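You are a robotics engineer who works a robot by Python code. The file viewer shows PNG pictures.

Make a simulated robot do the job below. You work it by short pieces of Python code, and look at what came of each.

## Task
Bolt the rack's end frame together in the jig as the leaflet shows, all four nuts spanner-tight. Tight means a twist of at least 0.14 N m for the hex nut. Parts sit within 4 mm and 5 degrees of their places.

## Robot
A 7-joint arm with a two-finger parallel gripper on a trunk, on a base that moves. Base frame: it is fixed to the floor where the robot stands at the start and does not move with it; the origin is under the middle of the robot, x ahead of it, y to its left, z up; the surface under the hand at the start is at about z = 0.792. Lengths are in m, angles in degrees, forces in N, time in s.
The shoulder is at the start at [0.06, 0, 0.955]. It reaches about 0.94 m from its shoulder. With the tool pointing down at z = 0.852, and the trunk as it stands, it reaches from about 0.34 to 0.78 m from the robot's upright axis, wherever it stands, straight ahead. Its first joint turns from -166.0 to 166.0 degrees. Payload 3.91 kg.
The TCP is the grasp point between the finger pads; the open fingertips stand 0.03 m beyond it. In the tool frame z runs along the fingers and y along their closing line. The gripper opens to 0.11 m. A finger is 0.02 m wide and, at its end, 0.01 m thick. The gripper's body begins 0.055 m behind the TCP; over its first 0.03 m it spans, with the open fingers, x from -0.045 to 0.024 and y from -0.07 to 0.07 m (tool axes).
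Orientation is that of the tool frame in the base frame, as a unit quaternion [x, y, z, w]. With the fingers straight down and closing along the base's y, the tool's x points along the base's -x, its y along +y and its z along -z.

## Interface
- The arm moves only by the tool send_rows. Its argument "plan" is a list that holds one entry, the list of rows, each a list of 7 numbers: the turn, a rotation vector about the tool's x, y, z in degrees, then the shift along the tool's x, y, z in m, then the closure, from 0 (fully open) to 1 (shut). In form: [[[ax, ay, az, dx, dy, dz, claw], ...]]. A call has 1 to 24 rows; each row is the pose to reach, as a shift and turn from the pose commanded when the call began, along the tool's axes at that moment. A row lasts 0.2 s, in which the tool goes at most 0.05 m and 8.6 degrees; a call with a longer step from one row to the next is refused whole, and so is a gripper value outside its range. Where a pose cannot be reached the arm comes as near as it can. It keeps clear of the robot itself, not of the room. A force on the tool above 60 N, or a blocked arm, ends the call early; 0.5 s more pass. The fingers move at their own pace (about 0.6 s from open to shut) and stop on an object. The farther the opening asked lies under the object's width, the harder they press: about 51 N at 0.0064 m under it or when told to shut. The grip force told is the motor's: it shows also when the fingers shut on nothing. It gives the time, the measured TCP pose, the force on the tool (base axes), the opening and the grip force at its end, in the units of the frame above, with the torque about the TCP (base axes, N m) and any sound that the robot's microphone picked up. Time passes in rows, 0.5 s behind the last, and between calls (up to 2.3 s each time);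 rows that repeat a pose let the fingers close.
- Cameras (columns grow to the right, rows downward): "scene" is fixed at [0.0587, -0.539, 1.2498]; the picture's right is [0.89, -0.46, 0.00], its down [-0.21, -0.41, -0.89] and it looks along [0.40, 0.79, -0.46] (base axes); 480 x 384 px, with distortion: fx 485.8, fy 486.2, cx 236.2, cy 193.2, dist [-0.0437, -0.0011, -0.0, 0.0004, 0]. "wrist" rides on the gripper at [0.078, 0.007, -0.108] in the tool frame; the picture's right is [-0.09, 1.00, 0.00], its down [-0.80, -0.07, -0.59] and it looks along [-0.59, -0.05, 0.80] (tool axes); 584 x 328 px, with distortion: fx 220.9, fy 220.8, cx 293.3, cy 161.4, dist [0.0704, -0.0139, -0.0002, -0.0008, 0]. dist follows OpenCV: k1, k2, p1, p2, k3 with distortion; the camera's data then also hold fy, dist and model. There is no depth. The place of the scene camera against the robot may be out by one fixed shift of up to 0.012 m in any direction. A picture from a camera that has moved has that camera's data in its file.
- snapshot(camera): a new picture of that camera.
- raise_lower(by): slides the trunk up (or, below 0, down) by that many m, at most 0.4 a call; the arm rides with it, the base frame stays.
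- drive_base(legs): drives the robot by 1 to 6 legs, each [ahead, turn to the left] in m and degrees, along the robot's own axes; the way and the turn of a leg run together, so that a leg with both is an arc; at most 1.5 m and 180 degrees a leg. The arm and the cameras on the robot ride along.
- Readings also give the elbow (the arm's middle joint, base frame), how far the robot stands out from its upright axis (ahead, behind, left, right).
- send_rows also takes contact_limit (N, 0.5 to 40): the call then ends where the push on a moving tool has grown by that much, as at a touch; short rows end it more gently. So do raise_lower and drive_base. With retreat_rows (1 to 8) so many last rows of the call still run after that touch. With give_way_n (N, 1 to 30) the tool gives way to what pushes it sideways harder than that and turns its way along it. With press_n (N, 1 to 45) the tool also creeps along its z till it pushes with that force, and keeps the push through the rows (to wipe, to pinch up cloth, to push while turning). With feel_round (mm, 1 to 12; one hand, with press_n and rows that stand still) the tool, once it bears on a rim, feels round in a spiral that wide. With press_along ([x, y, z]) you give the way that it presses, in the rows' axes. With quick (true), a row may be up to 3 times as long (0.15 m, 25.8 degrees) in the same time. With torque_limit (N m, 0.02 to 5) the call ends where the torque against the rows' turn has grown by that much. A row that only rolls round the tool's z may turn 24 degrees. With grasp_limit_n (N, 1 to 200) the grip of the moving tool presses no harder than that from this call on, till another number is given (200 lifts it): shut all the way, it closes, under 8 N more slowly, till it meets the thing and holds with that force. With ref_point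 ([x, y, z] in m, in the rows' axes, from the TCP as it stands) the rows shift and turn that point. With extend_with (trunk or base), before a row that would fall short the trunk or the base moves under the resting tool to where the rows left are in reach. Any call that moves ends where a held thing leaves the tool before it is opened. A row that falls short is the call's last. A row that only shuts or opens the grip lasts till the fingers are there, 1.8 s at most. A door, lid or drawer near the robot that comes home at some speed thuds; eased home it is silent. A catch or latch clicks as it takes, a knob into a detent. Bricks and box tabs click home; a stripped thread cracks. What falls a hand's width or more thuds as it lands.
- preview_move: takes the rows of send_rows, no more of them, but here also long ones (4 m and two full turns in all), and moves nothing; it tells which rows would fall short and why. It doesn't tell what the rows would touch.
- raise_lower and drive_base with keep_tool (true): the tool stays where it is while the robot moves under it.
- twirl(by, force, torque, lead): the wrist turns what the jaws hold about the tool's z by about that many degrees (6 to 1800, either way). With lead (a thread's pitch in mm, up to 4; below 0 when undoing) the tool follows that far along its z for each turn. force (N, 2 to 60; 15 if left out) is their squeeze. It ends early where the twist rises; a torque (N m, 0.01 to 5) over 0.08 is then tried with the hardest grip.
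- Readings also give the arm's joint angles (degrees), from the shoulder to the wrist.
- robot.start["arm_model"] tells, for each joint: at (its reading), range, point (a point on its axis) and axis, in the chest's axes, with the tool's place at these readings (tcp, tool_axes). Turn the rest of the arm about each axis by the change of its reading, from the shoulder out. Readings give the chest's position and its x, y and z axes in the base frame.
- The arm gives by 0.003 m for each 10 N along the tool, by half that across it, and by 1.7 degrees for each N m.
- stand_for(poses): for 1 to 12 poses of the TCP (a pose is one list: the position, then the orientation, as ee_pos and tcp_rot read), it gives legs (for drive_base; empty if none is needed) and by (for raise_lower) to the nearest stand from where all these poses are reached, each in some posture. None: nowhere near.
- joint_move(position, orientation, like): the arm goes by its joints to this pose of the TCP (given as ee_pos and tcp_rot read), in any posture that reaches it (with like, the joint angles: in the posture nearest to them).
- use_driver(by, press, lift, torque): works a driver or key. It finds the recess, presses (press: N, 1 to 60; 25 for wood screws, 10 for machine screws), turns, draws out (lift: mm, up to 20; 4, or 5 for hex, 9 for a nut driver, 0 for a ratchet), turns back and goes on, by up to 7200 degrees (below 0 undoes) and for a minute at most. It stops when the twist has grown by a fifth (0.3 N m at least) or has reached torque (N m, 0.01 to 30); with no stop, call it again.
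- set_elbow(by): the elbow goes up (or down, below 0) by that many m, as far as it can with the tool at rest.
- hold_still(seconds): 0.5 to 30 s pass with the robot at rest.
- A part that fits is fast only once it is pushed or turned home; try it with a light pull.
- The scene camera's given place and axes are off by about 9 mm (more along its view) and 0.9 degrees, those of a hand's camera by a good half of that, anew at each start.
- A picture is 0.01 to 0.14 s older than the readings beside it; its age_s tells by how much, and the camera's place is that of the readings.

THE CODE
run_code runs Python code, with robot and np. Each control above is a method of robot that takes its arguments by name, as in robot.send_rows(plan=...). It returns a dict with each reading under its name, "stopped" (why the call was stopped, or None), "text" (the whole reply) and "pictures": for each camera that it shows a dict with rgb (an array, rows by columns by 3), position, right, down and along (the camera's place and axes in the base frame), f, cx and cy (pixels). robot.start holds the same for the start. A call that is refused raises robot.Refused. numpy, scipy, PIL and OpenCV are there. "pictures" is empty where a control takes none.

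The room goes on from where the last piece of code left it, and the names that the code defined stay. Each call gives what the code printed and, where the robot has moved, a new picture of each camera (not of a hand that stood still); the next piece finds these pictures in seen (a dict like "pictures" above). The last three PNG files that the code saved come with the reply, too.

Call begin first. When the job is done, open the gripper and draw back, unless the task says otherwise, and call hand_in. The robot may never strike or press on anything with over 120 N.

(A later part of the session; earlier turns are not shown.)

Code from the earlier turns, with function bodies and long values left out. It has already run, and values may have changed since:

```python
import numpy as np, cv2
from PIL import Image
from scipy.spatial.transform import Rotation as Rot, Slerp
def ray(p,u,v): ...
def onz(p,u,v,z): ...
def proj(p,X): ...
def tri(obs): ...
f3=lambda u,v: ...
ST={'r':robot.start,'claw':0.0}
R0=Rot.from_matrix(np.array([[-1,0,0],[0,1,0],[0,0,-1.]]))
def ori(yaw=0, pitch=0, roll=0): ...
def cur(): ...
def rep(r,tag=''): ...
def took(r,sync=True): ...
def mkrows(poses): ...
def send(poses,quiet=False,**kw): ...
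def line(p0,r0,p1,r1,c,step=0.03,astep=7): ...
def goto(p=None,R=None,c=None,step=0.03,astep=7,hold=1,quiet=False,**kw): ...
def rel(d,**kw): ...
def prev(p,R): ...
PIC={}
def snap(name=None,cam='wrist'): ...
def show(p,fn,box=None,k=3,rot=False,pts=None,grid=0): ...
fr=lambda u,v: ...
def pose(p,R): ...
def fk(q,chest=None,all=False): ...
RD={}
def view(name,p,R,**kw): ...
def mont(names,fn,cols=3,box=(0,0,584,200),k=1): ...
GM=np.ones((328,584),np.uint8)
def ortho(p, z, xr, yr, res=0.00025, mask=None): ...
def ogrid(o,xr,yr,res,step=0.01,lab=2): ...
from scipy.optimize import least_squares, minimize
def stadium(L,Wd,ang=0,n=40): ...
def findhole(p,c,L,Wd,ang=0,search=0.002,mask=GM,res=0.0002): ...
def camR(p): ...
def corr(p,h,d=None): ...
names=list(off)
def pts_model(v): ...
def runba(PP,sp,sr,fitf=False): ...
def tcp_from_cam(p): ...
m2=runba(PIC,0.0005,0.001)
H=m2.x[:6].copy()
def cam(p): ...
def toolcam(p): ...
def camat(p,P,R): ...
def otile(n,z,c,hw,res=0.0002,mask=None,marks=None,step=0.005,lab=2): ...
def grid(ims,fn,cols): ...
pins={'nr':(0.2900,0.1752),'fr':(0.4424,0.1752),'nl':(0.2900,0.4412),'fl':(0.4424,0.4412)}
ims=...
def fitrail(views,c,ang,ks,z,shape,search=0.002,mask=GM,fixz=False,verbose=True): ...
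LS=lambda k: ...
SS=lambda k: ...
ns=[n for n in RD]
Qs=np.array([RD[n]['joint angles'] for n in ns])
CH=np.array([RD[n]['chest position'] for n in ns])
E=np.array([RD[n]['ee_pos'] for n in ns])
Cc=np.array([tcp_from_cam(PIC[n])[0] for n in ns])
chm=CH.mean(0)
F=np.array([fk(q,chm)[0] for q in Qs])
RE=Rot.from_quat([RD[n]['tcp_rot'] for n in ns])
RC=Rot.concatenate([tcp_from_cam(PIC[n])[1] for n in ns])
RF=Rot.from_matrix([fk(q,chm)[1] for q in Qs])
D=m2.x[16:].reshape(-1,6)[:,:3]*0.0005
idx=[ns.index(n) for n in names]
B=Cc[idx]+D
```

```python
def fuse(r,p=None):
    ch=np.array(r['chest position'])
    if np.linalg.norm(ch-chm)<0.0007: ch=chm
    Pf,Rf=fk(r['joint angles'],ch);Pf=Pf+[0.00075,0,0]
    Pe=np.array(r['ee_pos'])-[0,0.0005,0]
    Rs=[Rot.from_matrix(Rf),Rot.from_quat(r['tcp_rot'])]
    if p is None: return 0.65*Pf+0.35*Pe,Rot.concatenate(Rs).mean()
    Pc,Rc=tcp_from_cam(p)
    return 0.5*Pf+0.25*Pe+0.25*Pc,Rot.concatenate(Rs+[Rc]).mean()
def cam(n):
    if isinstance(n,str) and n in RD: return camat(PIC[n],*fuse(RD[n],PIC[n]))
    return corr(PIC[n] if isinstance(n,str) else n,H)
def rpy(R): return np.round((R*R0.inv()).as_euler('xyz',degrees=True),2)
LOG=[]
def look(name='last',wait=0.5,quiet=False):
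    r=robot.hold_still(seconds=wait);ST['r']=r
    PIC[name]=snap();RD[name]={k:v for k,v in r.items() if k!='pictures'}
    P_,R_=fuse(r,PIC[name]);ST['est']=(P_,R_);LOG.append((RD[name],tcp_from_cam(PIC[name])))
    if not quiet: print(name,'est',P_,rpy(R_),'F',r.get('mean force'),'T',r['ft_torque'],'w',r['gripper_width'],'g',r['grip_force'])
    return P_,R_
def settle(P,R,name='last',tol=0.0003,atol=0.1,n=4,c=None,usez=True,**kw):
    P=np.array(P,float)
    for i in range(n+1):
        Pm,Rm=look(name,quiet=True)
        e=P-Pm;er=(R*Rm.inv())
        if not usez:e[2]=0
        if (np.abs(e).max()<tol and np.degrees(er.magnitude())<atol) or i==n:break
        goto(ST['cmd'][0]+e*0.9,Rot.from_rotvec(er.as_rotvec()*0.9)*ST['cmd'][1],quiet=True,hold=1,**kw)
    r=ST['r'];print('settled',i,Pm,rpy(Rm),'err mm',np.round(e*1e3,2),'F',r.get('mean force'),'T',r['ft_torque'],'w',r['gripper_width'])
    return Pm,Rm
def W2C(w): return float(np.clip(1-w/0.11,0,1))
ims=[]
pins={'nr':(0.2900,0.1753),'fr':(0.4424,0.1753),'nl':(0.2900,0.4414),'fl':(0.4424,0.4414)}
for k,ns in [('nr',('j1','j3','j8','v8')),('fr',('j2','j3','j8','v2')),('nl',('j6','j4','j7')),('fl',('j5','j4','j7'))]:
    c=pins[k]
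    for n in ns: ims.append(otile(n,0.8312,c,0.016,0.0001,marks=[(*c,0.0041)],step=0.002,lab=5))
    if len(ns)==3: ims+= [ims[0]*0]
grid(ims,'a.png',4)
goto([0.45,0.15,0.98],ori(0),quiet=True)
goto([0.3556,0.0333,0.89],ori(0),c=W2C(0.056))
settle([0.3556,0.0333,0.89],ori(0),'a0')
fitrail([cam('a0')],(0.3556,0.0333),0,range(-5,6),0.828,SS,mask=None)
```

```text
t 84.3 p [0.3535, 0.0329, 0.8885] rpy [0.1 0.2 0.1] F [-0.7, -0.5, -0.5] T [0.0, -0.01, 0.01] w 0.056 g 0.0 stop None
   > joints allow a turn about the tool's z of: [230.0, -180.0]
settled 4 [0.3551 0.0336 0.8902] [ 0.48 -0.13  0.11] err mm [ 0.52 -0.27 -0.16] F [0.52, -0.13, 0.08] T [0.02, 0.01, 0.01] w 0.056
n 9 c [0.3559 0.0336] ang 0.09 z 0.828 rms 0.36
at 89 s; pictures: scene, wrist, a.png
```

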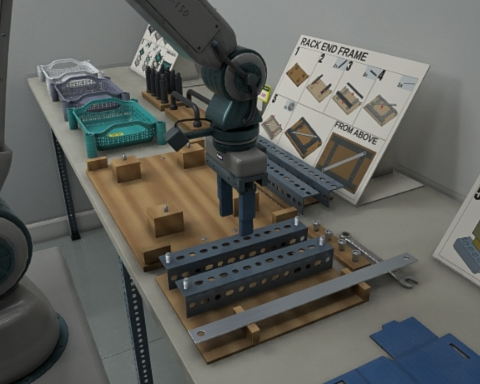

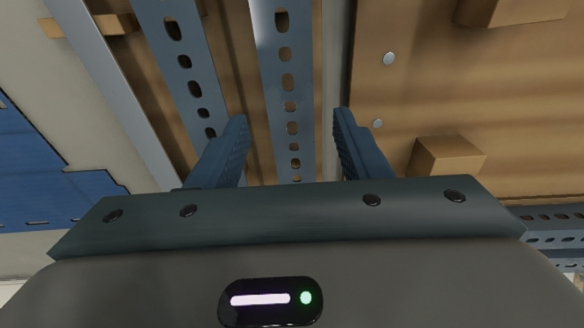

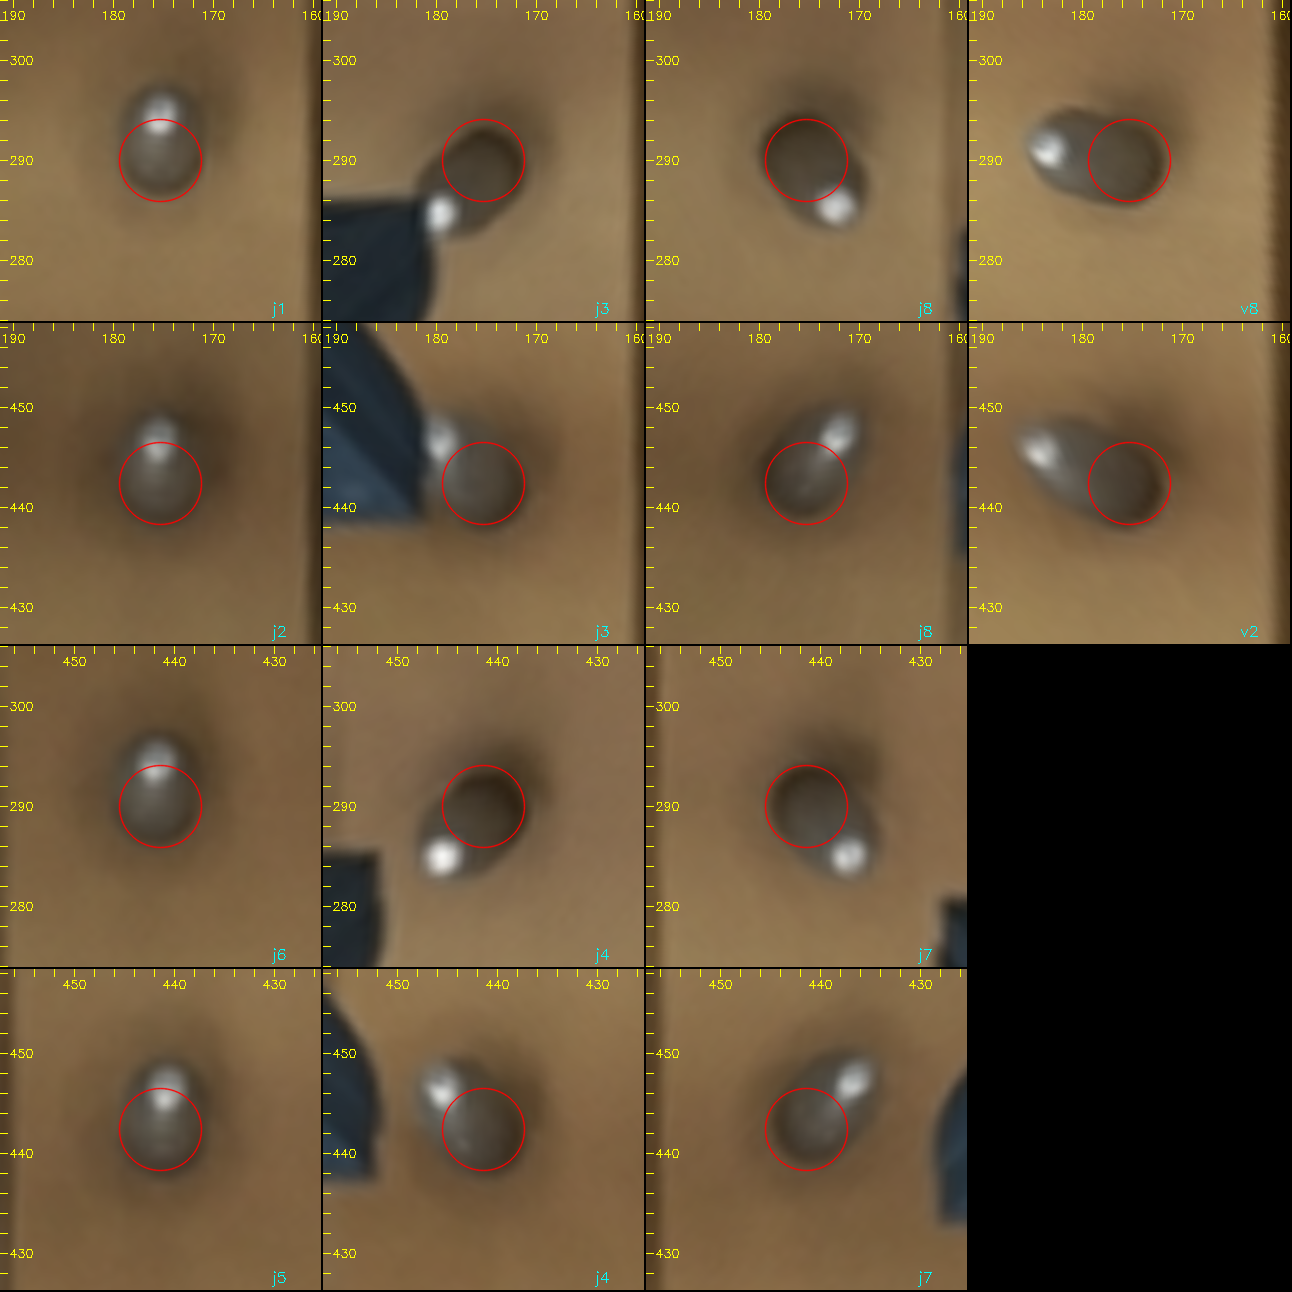

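```python
for r,c in LOG: 
    print(r['joint angles'],fk(r['joint angles'],chm)[0],r['ee_pos'],c[0],rpy(c[1]))
print(ST['cmd'][0],rpy(ST['cmd'][1]))
p0,r0=ST['cmd']
for dx in [0,0.5,1,1.5,2,2.5,2,1.5,1,0.5,0,-0.5,0]:
    goto(p0+[0,dx*1e-3,0],r0,quiet=True);P_,R_=look(quiet=True);print(dx,np.round((P_-p0)*1e3,2),rpy(R_),ST['r']['joint angles'])
```

```text
[-12.9, 8.6, -8.1, 129.0, 1.9, 42.7, 3.4] [0.3539 0.0333 0.8874] [0.3539, 0.0334, 0.8889] [0.3547 0.0319 0.8881] [-0.02  0.21  0.09]
[-12.8, 8.5, -8.1, 128.7, 1.8, 43.1, 3.3] [0.3549 0.0326 0.8894] [0.3568, 0.0331, 0.8903] [0.355  0.0326 0.8903] [-0.02  0.11  0.11]
[-13.1, 8.2, -8.1, 128.8, 1.4, 42.8, 4.0] [0.3554 0.0336 0.8908] [0.3577, 0.0338, 0.8908] [0.3565 0.0338 0.8908] [-0.22 -0.37  0.03]
[-12.9, 8.3, -8.1, 128.7, 1.8, 43.2, 4.0] [0.3547 0.0332 0.8907] [0.3542, 0.0335, 0.8901] [0.3539 0.0338 0.891 ] [ 0.01  0.13 -0.44]
[-12.6, 8.2, -8.0, 128.9, 2.4, 42.8, 2.8] [0.3548 0.0334 0.8904] [0.3543, 0.0335, 0.8896] [0.355  0.0344 0.8903] [0.49 0.01 0.1 ]
[0.3563 0.0341 0.8907] [ 0.15 -0.19  0.06]
0 [-1.23 -0.54 -0.51] [ 0.48 -0.13  0.11] [-12.6, 8.2, -8.0, 128.9, 2.4, 42.8, 2.8]
0.5 [ 0.29 -0.11 -0.15] [ 0.48 -0.15  0.11] [-12.7, 8.4, -8.0, 128.7, 2.4, 42.9, 2.9]
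1 [ 0.29 -0.13 -0.15] [ 0.48 -0.15  0.11] [-12.7, 8.4, -8.0, 128.7, 2.4, 42.9, 2.9]
1.5 [ 0.65 -0.2   0.43] [ 0.5  -0.15  0.11] [-12.7, 8.3, -8.0, 128.6, 2.4, 43.0, 2.9]
2 [-0.14  0.74  0.23] [ 0.47 -0.1   0.08] [-12.8, 8.3, -7.9, 128.7, 2.4, 43.0, 3.1]
2.5 [-0.12  0.72  0.23] [ 0.47 -0.1   0.08] [-12.8, 8.3, -7.9, 128.7, 2.4, 43.0, 3.1]
2 [-0.09  0.72  0.23] [ 0.47 -0.1   0.08] [-12.8, 8.3, -7.9, 128.7, 2.4, 43.0, 3.1]
1.5 [-0.09  0.72  0.23] [ 0.47 -0.1   0.08] [-12.8, 8.3, -7.9, 128.7, 2.4, 43.0, 3.1]
1 [-1.09  0.76  0.31] [ 0.5  -0.1   0.08] [-12.7, 8.2, -8.0, 128.8, 2.4, 43.0, 3.0]
0.5 [-1.68 -0.53 -0.21] [ 0.47 -0.12  0.07] [-12.7, 8.2, -8.0, 128.9, 2.4, 42.9, 2.9]
0 [-1.86 -0.52 -0.23] [ 0.47 -0.08  0.07] [-12.7, 8.2, -8.0, 128.9, 2.4, 43.0, 2.9]
-0.5 [-0.74 -1.95  0.07] [ 0.51 -0.14  0.11] [-12.5, 8.2, -8.1, 128.8, 2.4, 43.0, 2.6]
0 [-0.5  -0.8  -0.99] [ 0.47 -0.18  0.15] [-12.6, 8.3, -8.0, 128.9, 2.4, 42.7, 2.8]
at 102 s; pictures: scene, wrist
```

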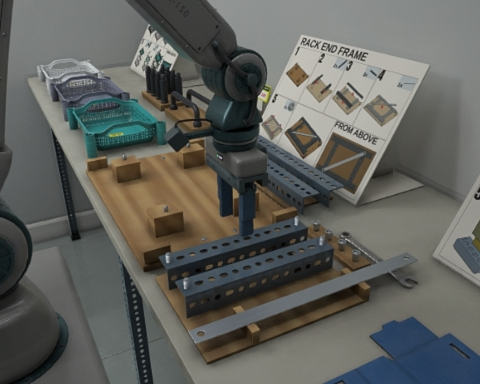

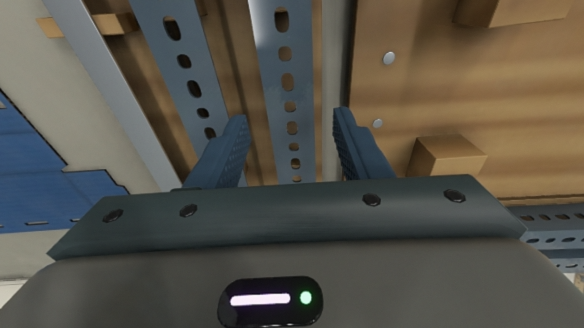

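```python
ST['cmd']=(ST['cmd'][0],ST['cmd'][1])
goto([0.3556,0.0333,0.90],ori(0),quiet=True)
r=goto([0.3556,0.0333,0.841],ori(0),step=0.01,contact_limit=6)
look('a1')
r=goto(c=1.0,hold=3,grasp_limit_n=200)
look('a2')
FM=np.zeros((328,584),np.uint8);FM[:175]=1
show(PIC['a2'],'a.png',box=(150,0,450,200),k=4)
```

```text
t 105.4 p [0.3578, 0.0339, 0.8404] rpy [-0.1  0.2  0.2] F [-0.4, 0.1, -0.1] T [0.01, 0.01, -0.03] w 0.056 g 0.1 stop None
   > joints allow a turn about the tool's z of: [230.0, -240.0]
a1 est [0.3569 0.0334 0.8407] [-0.03  0.14  0.16] F [0.0, 0.24, -0.44] T [0.01, 0.04, 0.03] w 0.056 g 0.1
 t 107.1 p [0.3578, 0.0338, 0.8407] rpy [-0.1  0.1  0.2] F [-0.5, -0.4, 0.2] T [0.02, -0.01, -0.03] w 0.0376 g 51.1 stop None
   > mean force: [-0.06, -0.37, -0.02]
   > joints allow a turn about the tool's z of: [230.0, -240.0]
a2 est [0.3573 0.0335 0.8409] [-0.04  0.1   0.16] F [-0.07, 0.23, 0.54] T [0.0, 0.01, 0.03] w 0.0376 g 50.5
at 108 s; pictures: scene, wrist, a.png
```

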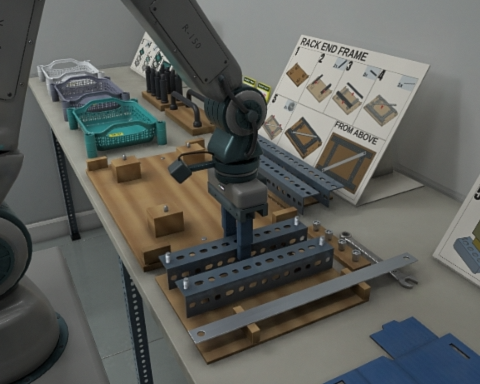

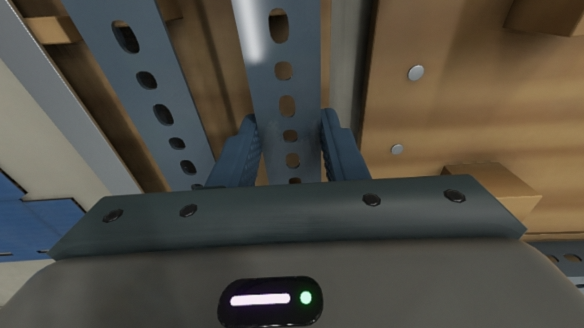

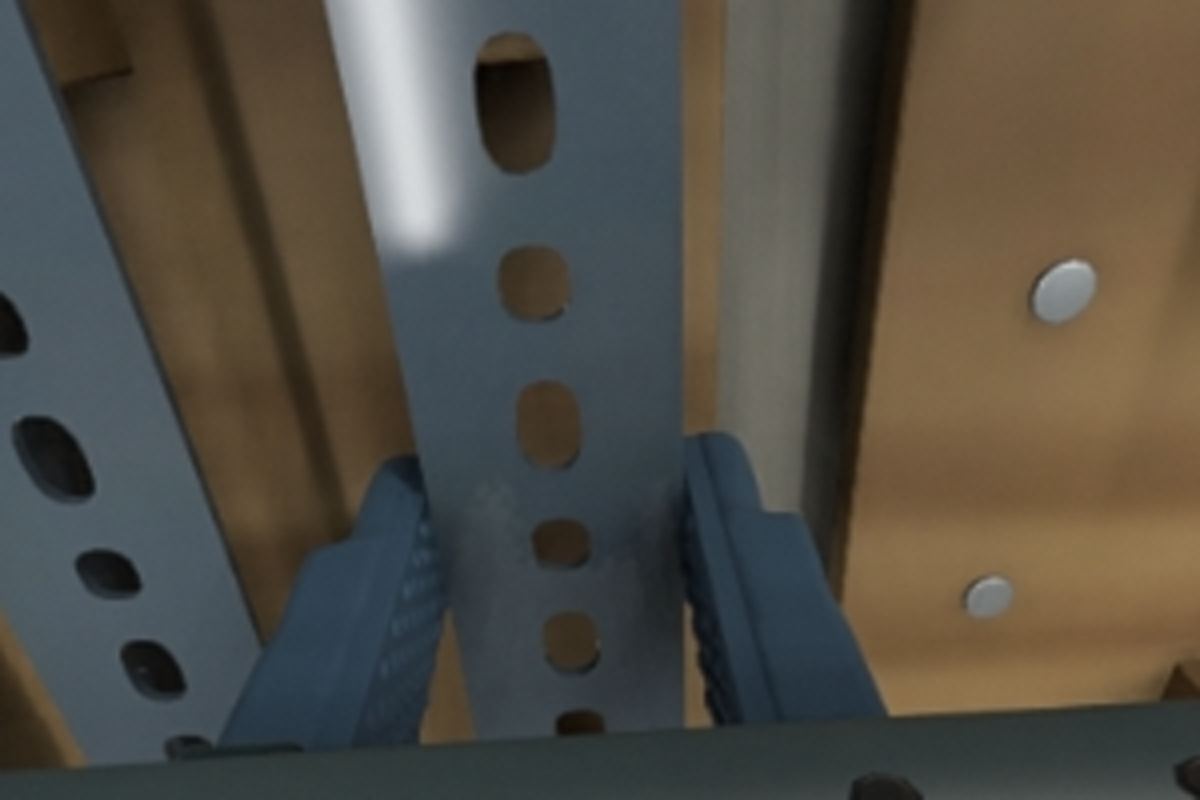

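```python
def inhand(n,shape,z=-0.0129,c=(0,0),ks=range(-3,2)):
    q=camat(PIC[n],[0,0,0],R0)
    x,ob=fitrail([q],c,0,ks,z,shape,search=0.003,mask=FM,verbose=False)
    x,ob=fitrail([q],x[:2],x[2],ks,x[3],shape,search=0.001,mask=FM)
    return x
inhand('a2',SS)
r=rel([0,0,0.02],step=0.005,contact_limit=10)
r=rel([0,0,0.04],step=0.02)
look('a3');xa=inhand('a3',SS)
JC=np.array([0.3662,0.3084])
def target(x,c,yaw,zrail):
    # x: rail in hand (dx,dy,ang,dz); c: wanted centre, yaw: wanted rail direction
    R=ori(yaw-np.degrees(x[2]));Rz=R*R0.inv()
    return np.array([c[0],c[1],zrail])-Rz.apply([x[0],x[1],x[3]]),R
Pt,Rt=target(xa,(0.3662,0.1754),0,0.832)
goto(Pt+[0,0,0.055],Rt,step=0.02)
goto(Pt+[0,0,0.016],Rt,step=0.01)
look('a4');inhand('a4',SS);print(Pt,rpy(Rt))
show(snap(cam='scene'),'a.png',box=(120,140,300,280),k=7)
```

```text
n 5 c [-0.0009  0.0002] ang -0.13 z -0.0124 rms 0.05
 t 108.9 p [0.3552, 0.0343, 0.8609] rpy [0.  0.1 0.2] F [0.4, -0.3, -3.5] T [0.07, -0.03, 0.01] w 0.0376 g 50.5 stop None
   > joints allow a turn about the tool's z of: [230.0, -240.0]
 t 109.8 p [0.3544, 0.0345, 0.903] rpy [-0.1  0.2  0.2] F [-0.7, 0.3, -3.4] T [-0.01, 0.0, -0.02] w 0.0376 g 51.2 stop None
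   > joints allow a turn about the tool's z of: [170.0, -180.0]
a3 est [0.3549 0.0343 0.902 ] [0.   0.2  0.16] F [-0.32, 0.06, -3.4] T [0.0, -0.02, -0.02] w 0.0376 g 51.2
n 5 c [-0.0008  0.0002] ang -0.04 z -0.0141 rms 0.11
 t 112.5 p [0.3673, 0.1756, 0.9012] rpy [0.  0.1 0.2] F [-1.0, 0.0, -3.3] T [0.05, -0.02, -0.01] w 0.0376 g 50.9 stop None
   > joints allow a turn about the tool's z of: [210.0, -260.0]
 t 113.9 p [0.3689, 0.1772, 0.8615] rpy [-0.1  0.1  0.2] F [-0.5, -1.2, -2.8] T [0.04, 0.02, -0.05] w 0.0376 g 51.0 stop None
   > joints allow a turn about the tool's z of: [210.0, -260.0]
a4 est [0.3681 0.1766 0.8621] [-0.02  0.11  0.19] F [-0.17, 0.18, -3.47] T [0.01, -0.01, -0.01] w 0.0376 g 50.6
n 5 c [-0.001   0.0003] ang -0.11 z -0.0123 rms 0.17
[0.367  0.1752 0.8461] [0.   0.   0.04]
at 114 s; pictures: scene, wrist, a.png
```

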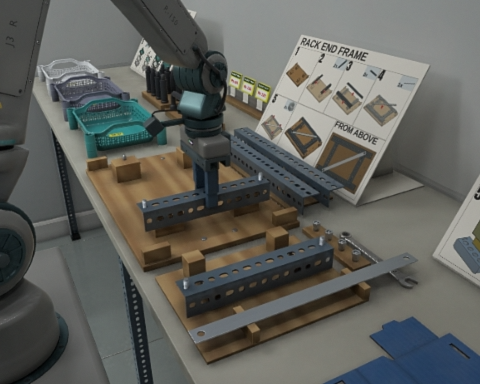

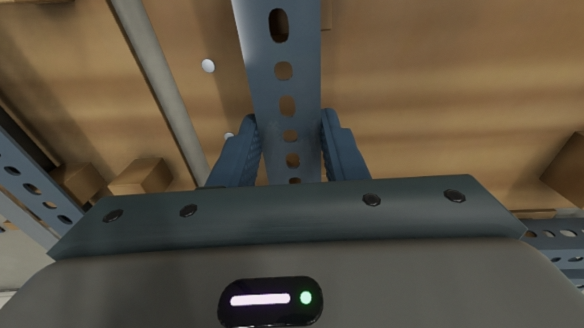

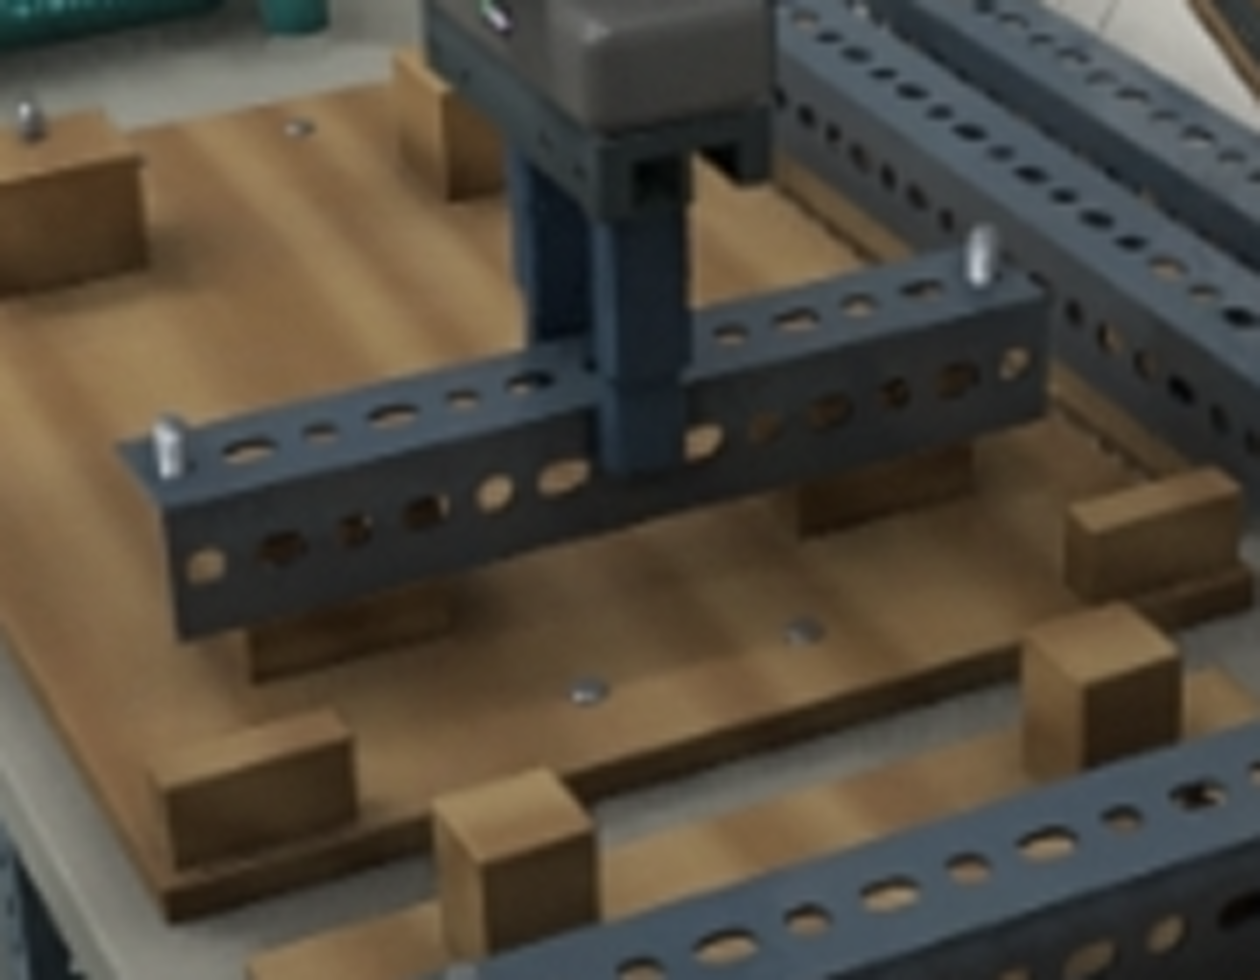

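```python
xa[3]=-0.0125
Pt,Rt=target(xa,(0.3662,0.1754),0,0.832)
e=Pt-ST['est'][0];e[2]=0
goto(ST['cmd'][0]+e+[0,0,-0.004],step=0.002,quiet=True);look()
for i in range(6):
    r=rel([0,0,-0.003],step=0.0015,contact_limit=8,quiet=True);P_,R_=look()
    if ST['r']['mean force'][2]>2 or r['stopped']:break
print(Pt)
```

```text
last est [0.3651 0.1749 0.8587] [-0.02  0.13  0.14] F [0.14, -0.5, -3.32] T [0.03, -0.03, 0.01] w 0.0376 g 51.1
last est [0.3655 0.1736 0.8551] [0.01 0.12 0.11] F [0.21, -0.29, -3.16] T [0.02, 0.03, 0.03] w 0.0376 g 51.0
last est [0.3658 0.1741 0.8541] [0.17 0.11 0.03] F [1.05, 2.27, 2.06] T [0.06, 0.04, -0.03] w 0.0376 g 50.9
[0.367  0.1752 0.8445]
at 118 s; pictures: scene, wrist
```

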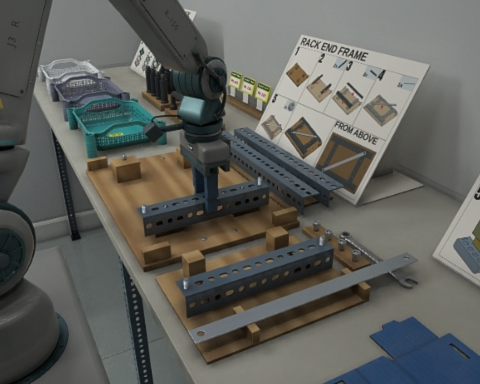

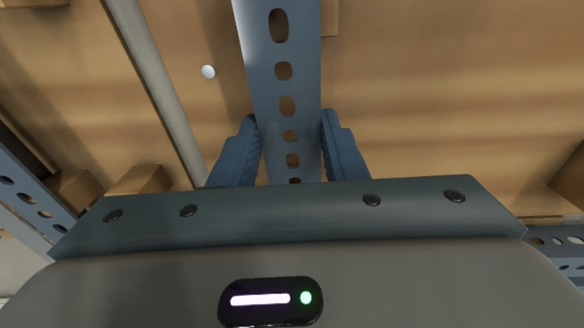

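```python
def lower(zend,dz=0.002,fmax=10,n=12,wt=0,gain=0.00025):
    for i in range(n):
        F=np.array(ST['r'].get('mean force') or ST['r']['ft_force'])
        d=np.clip(F[:2]*gain,-0.0008,0.0008)*(np.abs(F[:2])>0.6)
        r=rel([d[0],d[1],-dz],step=0.002,quiet=True);P_,R_=look()
        if ST['r']['mean force'][2]+wt>fmax or r['stopped'] or P_[2]<zend:break
rel([0.0012,0.0012,0],quiet=True);look()
lower(0.842,wt=3.4,fmax=9)
```

```text
last est [0.3674 0.1745 0.8516] [0.03 0.19 0.07] F [-1.93, 0.99, -3.45] T [0.07, -0.02, 0.0] w 0.0376 g 51.1
last est [0.3662 0.175  0.8505] [-0.    0.07  0.08] F [-0.06, 0.17, -2.93] T [-0.01, -0.03, 0.01] w 0.0376 g 51.0
last est [0.3662 0.1754 0.8481] [0.05 0.08 0.1 ] F [-0.1, 0.04, -3.17] T [0.01, 0.03, 0.0] w 0.0376 g 50.7
last est [0.3666 0.1744 0.8474] [0.02 0.06 0.07] F [-0.18, 0.61, -1.76] T [0.02, -0.1, 0.03] w 0.0376 g 50.9
last est [0.3668 0.1748 0.8472] [-0.07  0.04  0.05] F [-0.66, -0.06, 3.03] T [-0.1, 0.12, -0.01] w 0.0376 g 52.0
last est [0.367 0.175 0.847] [-0.15  0.03  0.06] F [-0.7, -0.43, 8.38] T [-0.11, 0.02, -0.06] w 0.0376 g 50.6
at 125 s; pictures: scene, wrist
```

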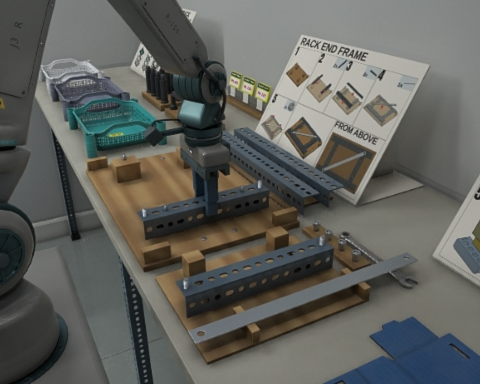

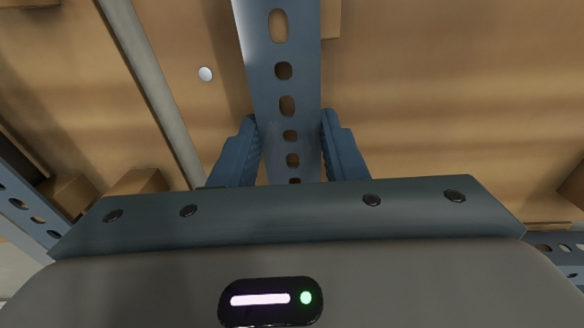

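```python
rel([0,0,0.0028],quiet=True);look()
goto(c=W2C(0.056),hold=3,quiet=True);look()
rel([0,0,0.06],step=0.015,quiet=True)
goto([0.3662,0.175,0.92],ori(0),c=0,quiet=True)
goto([0.3662,0.165,0.92],ori(90),quiet=True);look('s1')
x,ob=fitrail([cam('s1')],(0.3662,0.1754),0,[-5,-3,-2,-1,0,1,2,3,5],0.834,SS)
show(PIC['s1'],'a.png',box=(100,0,500,190),k=4)
```

```text
last est [0.3665 0.1749 0.8473] [-0.08  0.01  0.03] F [2.24, -0.98, 0.04] T [-0.02, 0.01, 0.01] w 0.0376 g 50.7
last est [0.3668 0.1751 0.847 ] [-0.01  0.07  0.05] F [-0.14, -0.16, -0.13] T [0.0, 0.0, -0.01] w 0.0556 g 0.0
s1 est [0.3655 0.1648 0.9193] [-0.04  0.15 90.06] F [-0.06, -0.08, -0.2] T [0.02, 0.01, 0.01] w 0.1099 g 0.1
n 7 c [0.3657 0.1748] ang 0.0 z 0.8341 rms 0.09
at 134 s; pictures: scene, wrist, a.png
```

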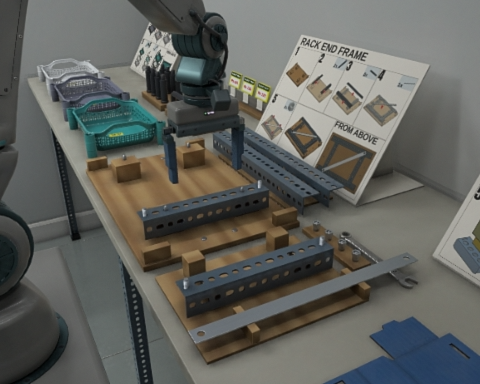

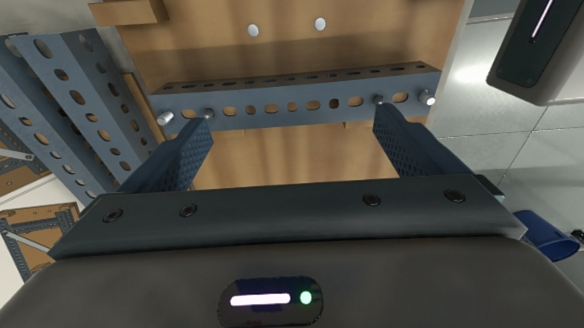

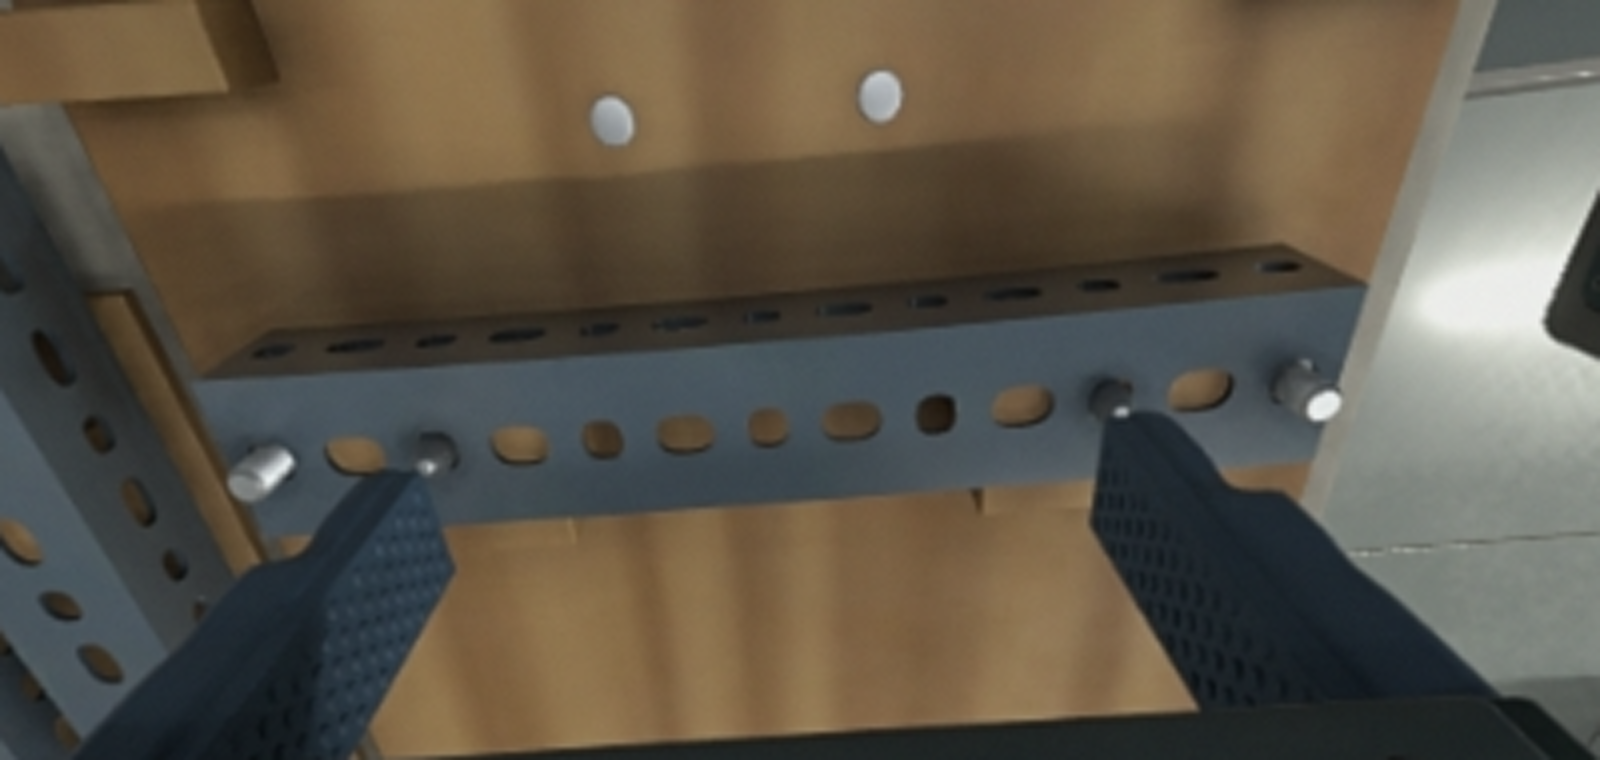

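```python
goto([0.3556,-0.0369,0.92],ori(0),c=W2C(0.056),quiet=True)
goto([0.3556,-0.0369,0.875],ori(0),step=0.015,quiet=True);look('b0')
e=np.array([0.3556,-0.0369,0.875])-ST['est'][0];e[2]=0
r=goto(np.array([0.3556,-0.0369,0.841])+e*0.7,ori(0),step=0.01,contact_limit=6)
look('b1')
r=goto(c=1.0,hold=3)
look('b2');inhand('b2',SS)
r=rel([0,0,0.02],step=0.005,contact_limit=10)
r=rel([0,0,0.08],step=0.02)
look('b3');xb=inhand('b3',SS)
```

```text
b0 est [ 0.355  -0.0388  0.8767] [ 0.14 -0.24 -0.08] F [0.05, -0.45, 0.15] T [-0.02, -0.03, -0.02] w 0.0556 g 0.2
 t 140.2 p [0.3536, -0.0354, 0.8398] rpy [ 0.2 -0.2 -0.1] F [0.2, -0.4, 0.3] T [0.0, 0.05, -0.01] w 0.0556 g 0.0 stop None
   > joints allow a turn about the tool's z of: [240.0, -230.0]
b1 est [ 0.3536 -0.036   0.8398] [ 0.11 -0.22 -0.08] F [0.09, 0.06, -0.11] T [0.02, 0.03, 0.04] w 0.0556 g 0.1
 t 141.9 p [0.3536, -0.0355, 0.8402] rpy [ 0.1 -0.2 -0.1] F [-0.8, -0.2, -0.4] T [0.01, 0.01, -0.02] w 0.0377 g 50.6 stop None
   > mean force: [0.06, -0.2, -0.07]
   > joints allow a turn about the tool's z of: [240.0, -230.0]
b2 est [ 0.3537 -0.0357  0.8399] [ 0.09 -0.23 -0.08] F [-0.09, -0.41, 0.41] T [-0.02, -0.02, -0.02] w 0.0377 g 50.9
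n 5 c [0.0021 0.0002] ang 0.09 z -0.0116 rms 0.07
 t 143.8 p [0.3542, -0.0356, 0.8613] rpy [ 0.1 -0.2 -0.1] F [0.3, -1.2, -3.0] T [-0.01, -0.01, 0.12] w 0.0377 g 50.9 stop None
   > joints allow a turn about the tool's z of: [240.0, -230.0]
 t 145.1 p [0.3551, -0.0353, 0.9409] rpy [ 0.1 -0.1 -0.1] F [-0.1, -0.6, -3.5] T [0.0, 0.02, 0.0] w 0.0377 g 51.0 stop None
   > joints allow a turn about the tool's z of: [180.0, -160.0]
b3 est [ 0.3547 -0.036   0.9402] [ 0.12 -0.07 -0.13] F [-0.35, 0.06, -3.25] T [0.03, -0.01, 0.03] w 0.0377 g 50.9
n 5 c [0.0021 0.0002] ang 0.1 z -0.0131 rms 0.08
at 146 s; pictures: scene, wrist
```

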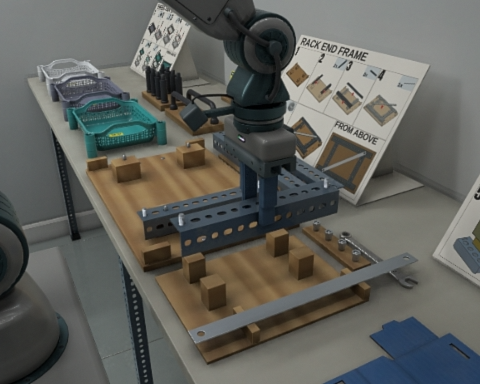

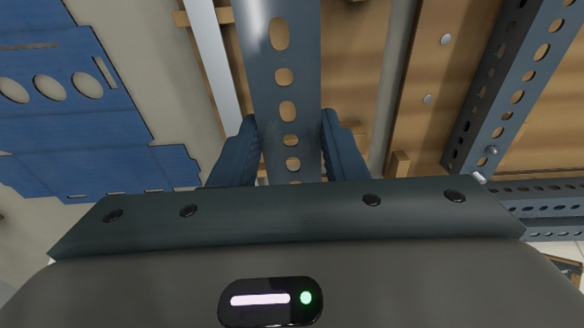

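```python
xb[3]=-0.0118
goto([0.37,0.31,0.94],ori(0),step=0.025,quiet=True)
goto([0.37,0.33,0.94],ori(90),astep=6,quiet=True)
goto([0.37,0.36,0.94],ori(180),astep=6)
look('b4');x=inhand('b4',SS)
Pt,Rt=target(xb,(0.3662,0.4413),180,0.8343)
goto(Pt+[0,0,0.07],Rt,step=0.02,quiet=True)
goto(Pt+[0,0,0.03],Rt,step=0.01,quiet=True);look()
def approach(Pt,Rt,dz,**kw):
    # correct the last seen error while going down to Pt+dz
    Pm,Rm=ST['est'];ec=ST['cmd'][0]-Pm;er=ST['cmd'][1]*Rm.inv()
    goto(Pt+[0,0,dz]+ec*0.7,Rot.from_rotvec(er.as_rotvec()*0.6)*Rt,step=0.004,quiet=True,**kw);look(quiet=True)
    Pm,Rm=ST['est'];r=ST['r']
    print('err',np.round((Pm-Pt)*1e3,2),np.round((Rm*Rt.inv()).as_rotvec(degrees=True),2),'F',r['mean force'],r['ft_torque'])
approach(Pt,Rt,0.02);approach(Pt,Rt,0.012)
```

```text
t 155.9 p [0.3685, 0.3611, 0.9404] rpy [   0.1    0.  -180. ] F [-1.1, -0.1, -3.6] T [-0.04, 0.0, -0.01] w 0.0378 g 50.8 stop None
   > joints allow a turn about the tool's z of: [360.0, -80.0]
b4 est [0.3694 0.3602 0.9406] [ -0.01   0.03 179.94] F [-0.11, 0.2, -3.11] T [-0.04, -0.01, 0.01] w 0.0378 g 51.1
n 5 c [0.0021 0.0002] ang 0.08 z -0.0132 rms 0.03
last est [0.3686 0.4419 0.8771] [ -0.     0.04 179.9 ] F [0.43, -0.06, -3.27] T [-0.04, 0.0, 0.01] w 0.0378 g 51.0
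err [-0.61 -0.83 20.01] [-0.03  0.03 -0.01] F [-0.03, 0.02, -3.76] [0.0, -0.01, 0.04]
err [-0.07 -0.11 11.7 ] [-0.02  0.01 -0.01] F [-0.1, -0.02, -3.08] [-0.03, -0.02, 0.01]
at 163 s; pictures: scene, wrist
```

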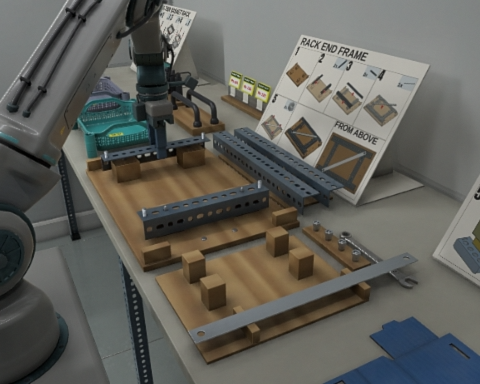

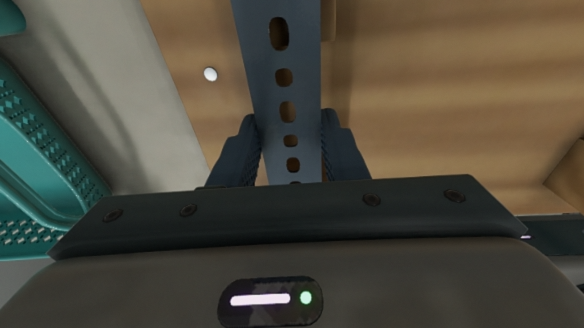

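```python
print(Pt)
lower(0.842,wt=3.4,fmax=8)
```

```text
[0.3683 0.4415 0.8461]
last est [0.3678 0.4411 0.8564] [  0.01   0.03 179.97] F [0.6, -0.23, -2.76] T [-0.06, 0.02, 0.0] w 0.0378 g 51.1
last est [0.3685 0.4418 0.8539] [ -0.02   0.02 179.9 ] F [-0.02, 0.28, -3.14] T [-0.04, 0.0, -0.01] w 0.0378 g 51.4
last est [0.368  0.4414 0.8527] [ -0.02  -0.02 179.96] F [-0.03, 0.09, -3.01] T [-0.03, -0.01, -0.02] w 0.0378 g 50.4
last est [0.3672 0.4418 0.8493] [ -0.    -0.04 179.95] F [0.46, -0.02, -3.55] T [0.0, 0.0, 0.02] w 0.0378 g 51.2
last est [0.3672 0.4415 0.8481] [ -0.05   0.02 179.92] F [0.4, 0.57, -3.53] T [-0.05, 0.01, 0.0] w 0.0378 g 50.8
last est [0.3674 0.4419 0.8468] [ -0.03  -0.08 179.96] F [0.0, -0.24, -2.71] T [0.01, 0.05, 0.0] w 0.0378 g 51.4
last est [0.3671 0.4417 0.8461] [  -0.08   -0.16 -180.  ] F [1.23, 1.48, 2.75] T [0.0, 0.09, 0.02] w 0.0378 g 50.8
last est [0.3671 0.4423 0.8461] [ -0.08  -0.15 179.97] F [0.56, -0.77, 7.25] T [-0.02, 0.17, 0.03] w 0.0378 g 50.5
at 171 s; pictures: scene, wrist
```

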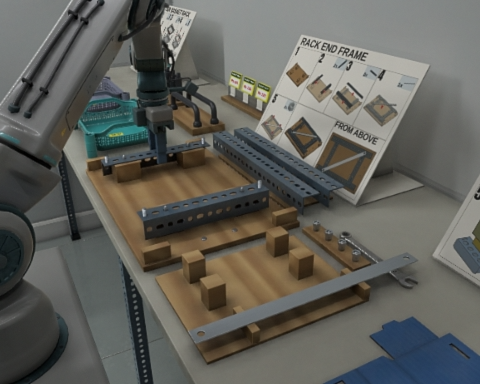

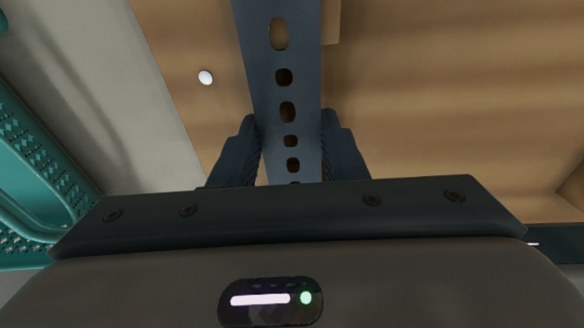

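```python
rel([0,0,0.0025],quiet=True)
goto(c=W2C(0.056),hold=3,quiet=True)
rel([0,0,0.07],step=0.015,quiet=True)
def vw(n,p,R,**kw):
    goto(p,R,quiet=True,**kw);look(n,quiet=True);return PIC[n]
vw('s2',[0.3662,0.44,0.93],ori(90),c=0)
vw('s3',[0.48,0.44,0.90],ori(90))
vw('s4',[0.26,0.44,0.90],ori(90))
vw('s5',[0.27,0.44,0.90],ori(0))
vw('s6',[0.49,0.44,0.90],ori(0))
vw('s7',[0.3662,0.44,0.93],ori(-90))
vw('s8',[0.3662,0.175,0.93],ori(-90))
vw('s9',[0.49,0.175,0.90],ori(0))
vw('s10',[0.28,0.175,0.90],ori(0))
vw('s11',[0.3662,0.175,0.93],ori(90))
for y,ns in((0.4413,('s2','s3','s4','s5','s6','s7')),(0.1754,('s1','s8','s9','s10','s11'))):
    for n in ns:
        print(n,end=' ');fitrail([cam(n)],(0.3662,y),0,[-5,-3,-2,-1,0,1,2,3,5],0.8343,SS,fixz=True)
ims=[]
ST_={'nr':(0.2519,0.1752),'fr':(0.4805,0.1752),'nl':(0.2519,0.4415),'fl':(0.4805,0.4415)}
for k,ns in [('nr',('s1','s8','s10','s11')),('fr',('s1','s8','s9','s11')),('nl',('s2','s4','s5','s7')),('fl',('s2','s3','s6','s7'))]:
    c=ST_[k]
    for n in ns: ims.append(otile(n,0.849,c,0.016,0.0001,marks=[(*c,0.004)],step=0.002,lab=5))
grid(ims,'a.png',4)
```

```text
s2 n 9 c [0.3655 0.4416] ang 0.04 z 0.8343 rms 0.12
s3 n 7 c [0.3647 0.4413] ang -0.05 z 0.8343 rms 0.22
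s4 n 7 c [0.3656 0.4414] ang 0.08 z 0.8343 rms 0.1
s5 n 3 c [0.366  0.4415] ang -0.04 z 0.8343 rms 0.07
s6 n 1 c [0.3644 0.4415] ang 0.11 z 0.8343 rms 0.0
s7 n 9 c [0.3647 0.4416] ang 0.08 z 0.8343 rms 0.17
s1 n 7 c [0.3657 0.1748] ang 0.0 z 0.8343 rms 0.09
s8 n 9 c [0.3653 0.1752] ang 0.11 z 0.8343 rms 0.19
s9 n 1 c [0.364  0.1753] ang -0.05 z 0.8343 rms 0.0
s10 n 4 c [0.3653 0.175 ] ang 0.06 z 0.8343 rms 0.25
s11 n 9 c [0.3654 0.1748] ang 0.12 z 0.8343 rms 0.09
at 205 s; pictures: scene, wrist, a.png
```

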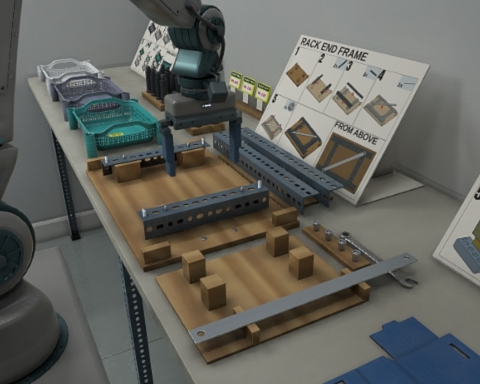

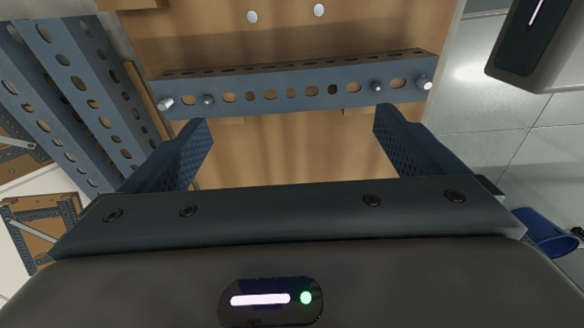

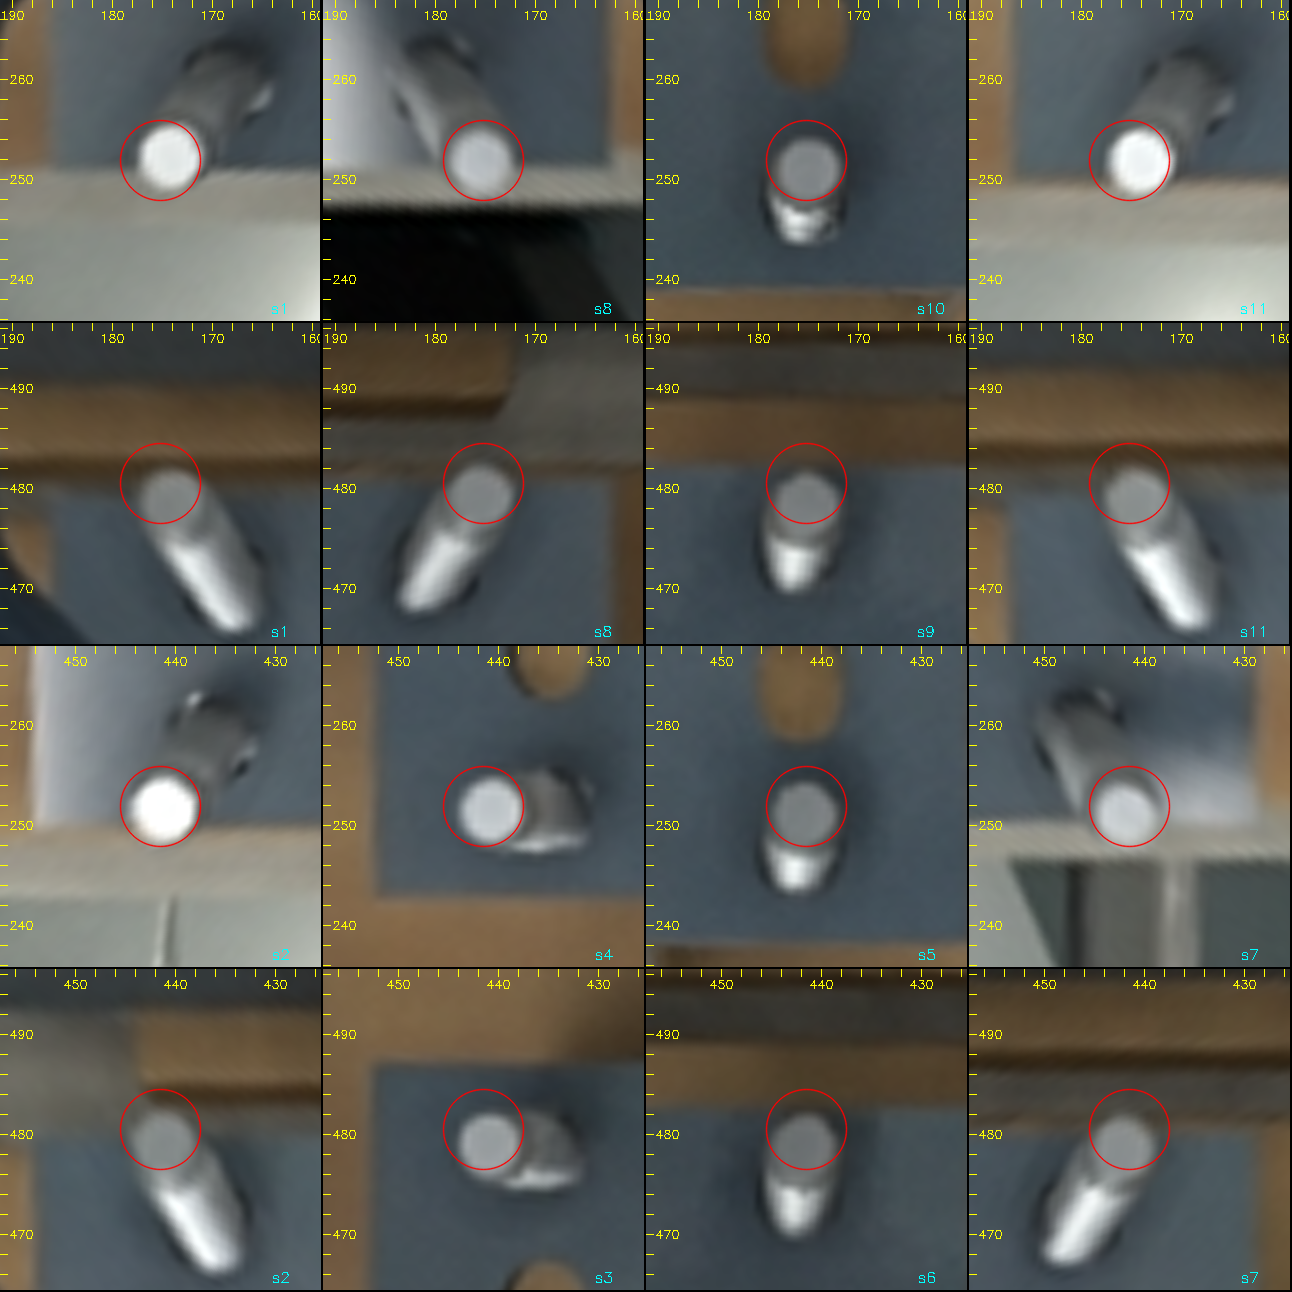

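```python
STUD={'nr':(0.2516,0.1749),'fr':(0.4793,0.1750),'nl':(0.2514,0.4413),'fl':(0.4792,0.4413)}
import inspect
PITCH=0.019
def fitrail(views,c,ang,ks,z,shape,search=0.002,mask=GM,fixz=False,verbose=True):
    ob=[]
    u=np.array([np.cos(ang),np.sin(ang)])
    for q in views:
        for k in ks:
            f=findhole(q,[c[0]+u[0]*k*PITCH,c[1]+u[1]*k*PITCH,z],shape(k),0.0087,ang,search,mask)
            if f is not None: ob.append((q,k,f[1]))
    def res(v):
        zz=z if fixz else v[3]
        return np.concatenate([proj(q,[v[0]+np.cos(v[2])*k*PITCH,v[1]+np.sin(v[2])*k*PITCH,zz])[0]-uv for q,k,uv in ob]+[[(v[3]-z)*1]])
    m=least_squares(res,[c[0],c[1],ang,z],loss='soft_l1',f_scale=0.3,x_scale=[1e-3,1e-3,1e-2,1e-3])
    if verbose:print('n',len(ob),'c',m.x[:2],'ang',np.degrees(m.x[2]).round(2),'z',m.x[3].round(4),'rms',m.fun.std().round(2))
    return m.x,ob
goto([0.553,0.3085,0.92],ori(90),c=W2C(0.05),quiet=True)
goto([0.553,0.3085,0.885],ori(90),step=0.012,quiet=True);look('c0')
for x in(0.553,0.613):fitrail([cam('c0')],(x,0.3085),np.pi/2,range(-3,3),0.8285,LS,mask=FM)
Pt=np.array([0.553,0.3085,0.841]);Rt=ori(90)
approach(Pt,Rt,0.022)
```

```text
c0 est [0.5527 0.3076 0.8846] [ 0.1   0.11 90.  ] F [-0.11, 0.02, 0.14] T [0.0, -0.01, 0.0] w 0.0501 g 0.1
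n 6 c [0.553  0.3084] ang 89.97 z 0.8283 rms 0.04
n 6 c [0.6132 0.3086] ang 90.09 z 0.8277 rms 0.42
err [-1.2   0.98 22.7 ] [-0.09  0.01  0.02] F [0.22, -0.15, 0.19] [-0.01, -0.01, -0.04]
at 211 s; pictures: scene, wrist
```

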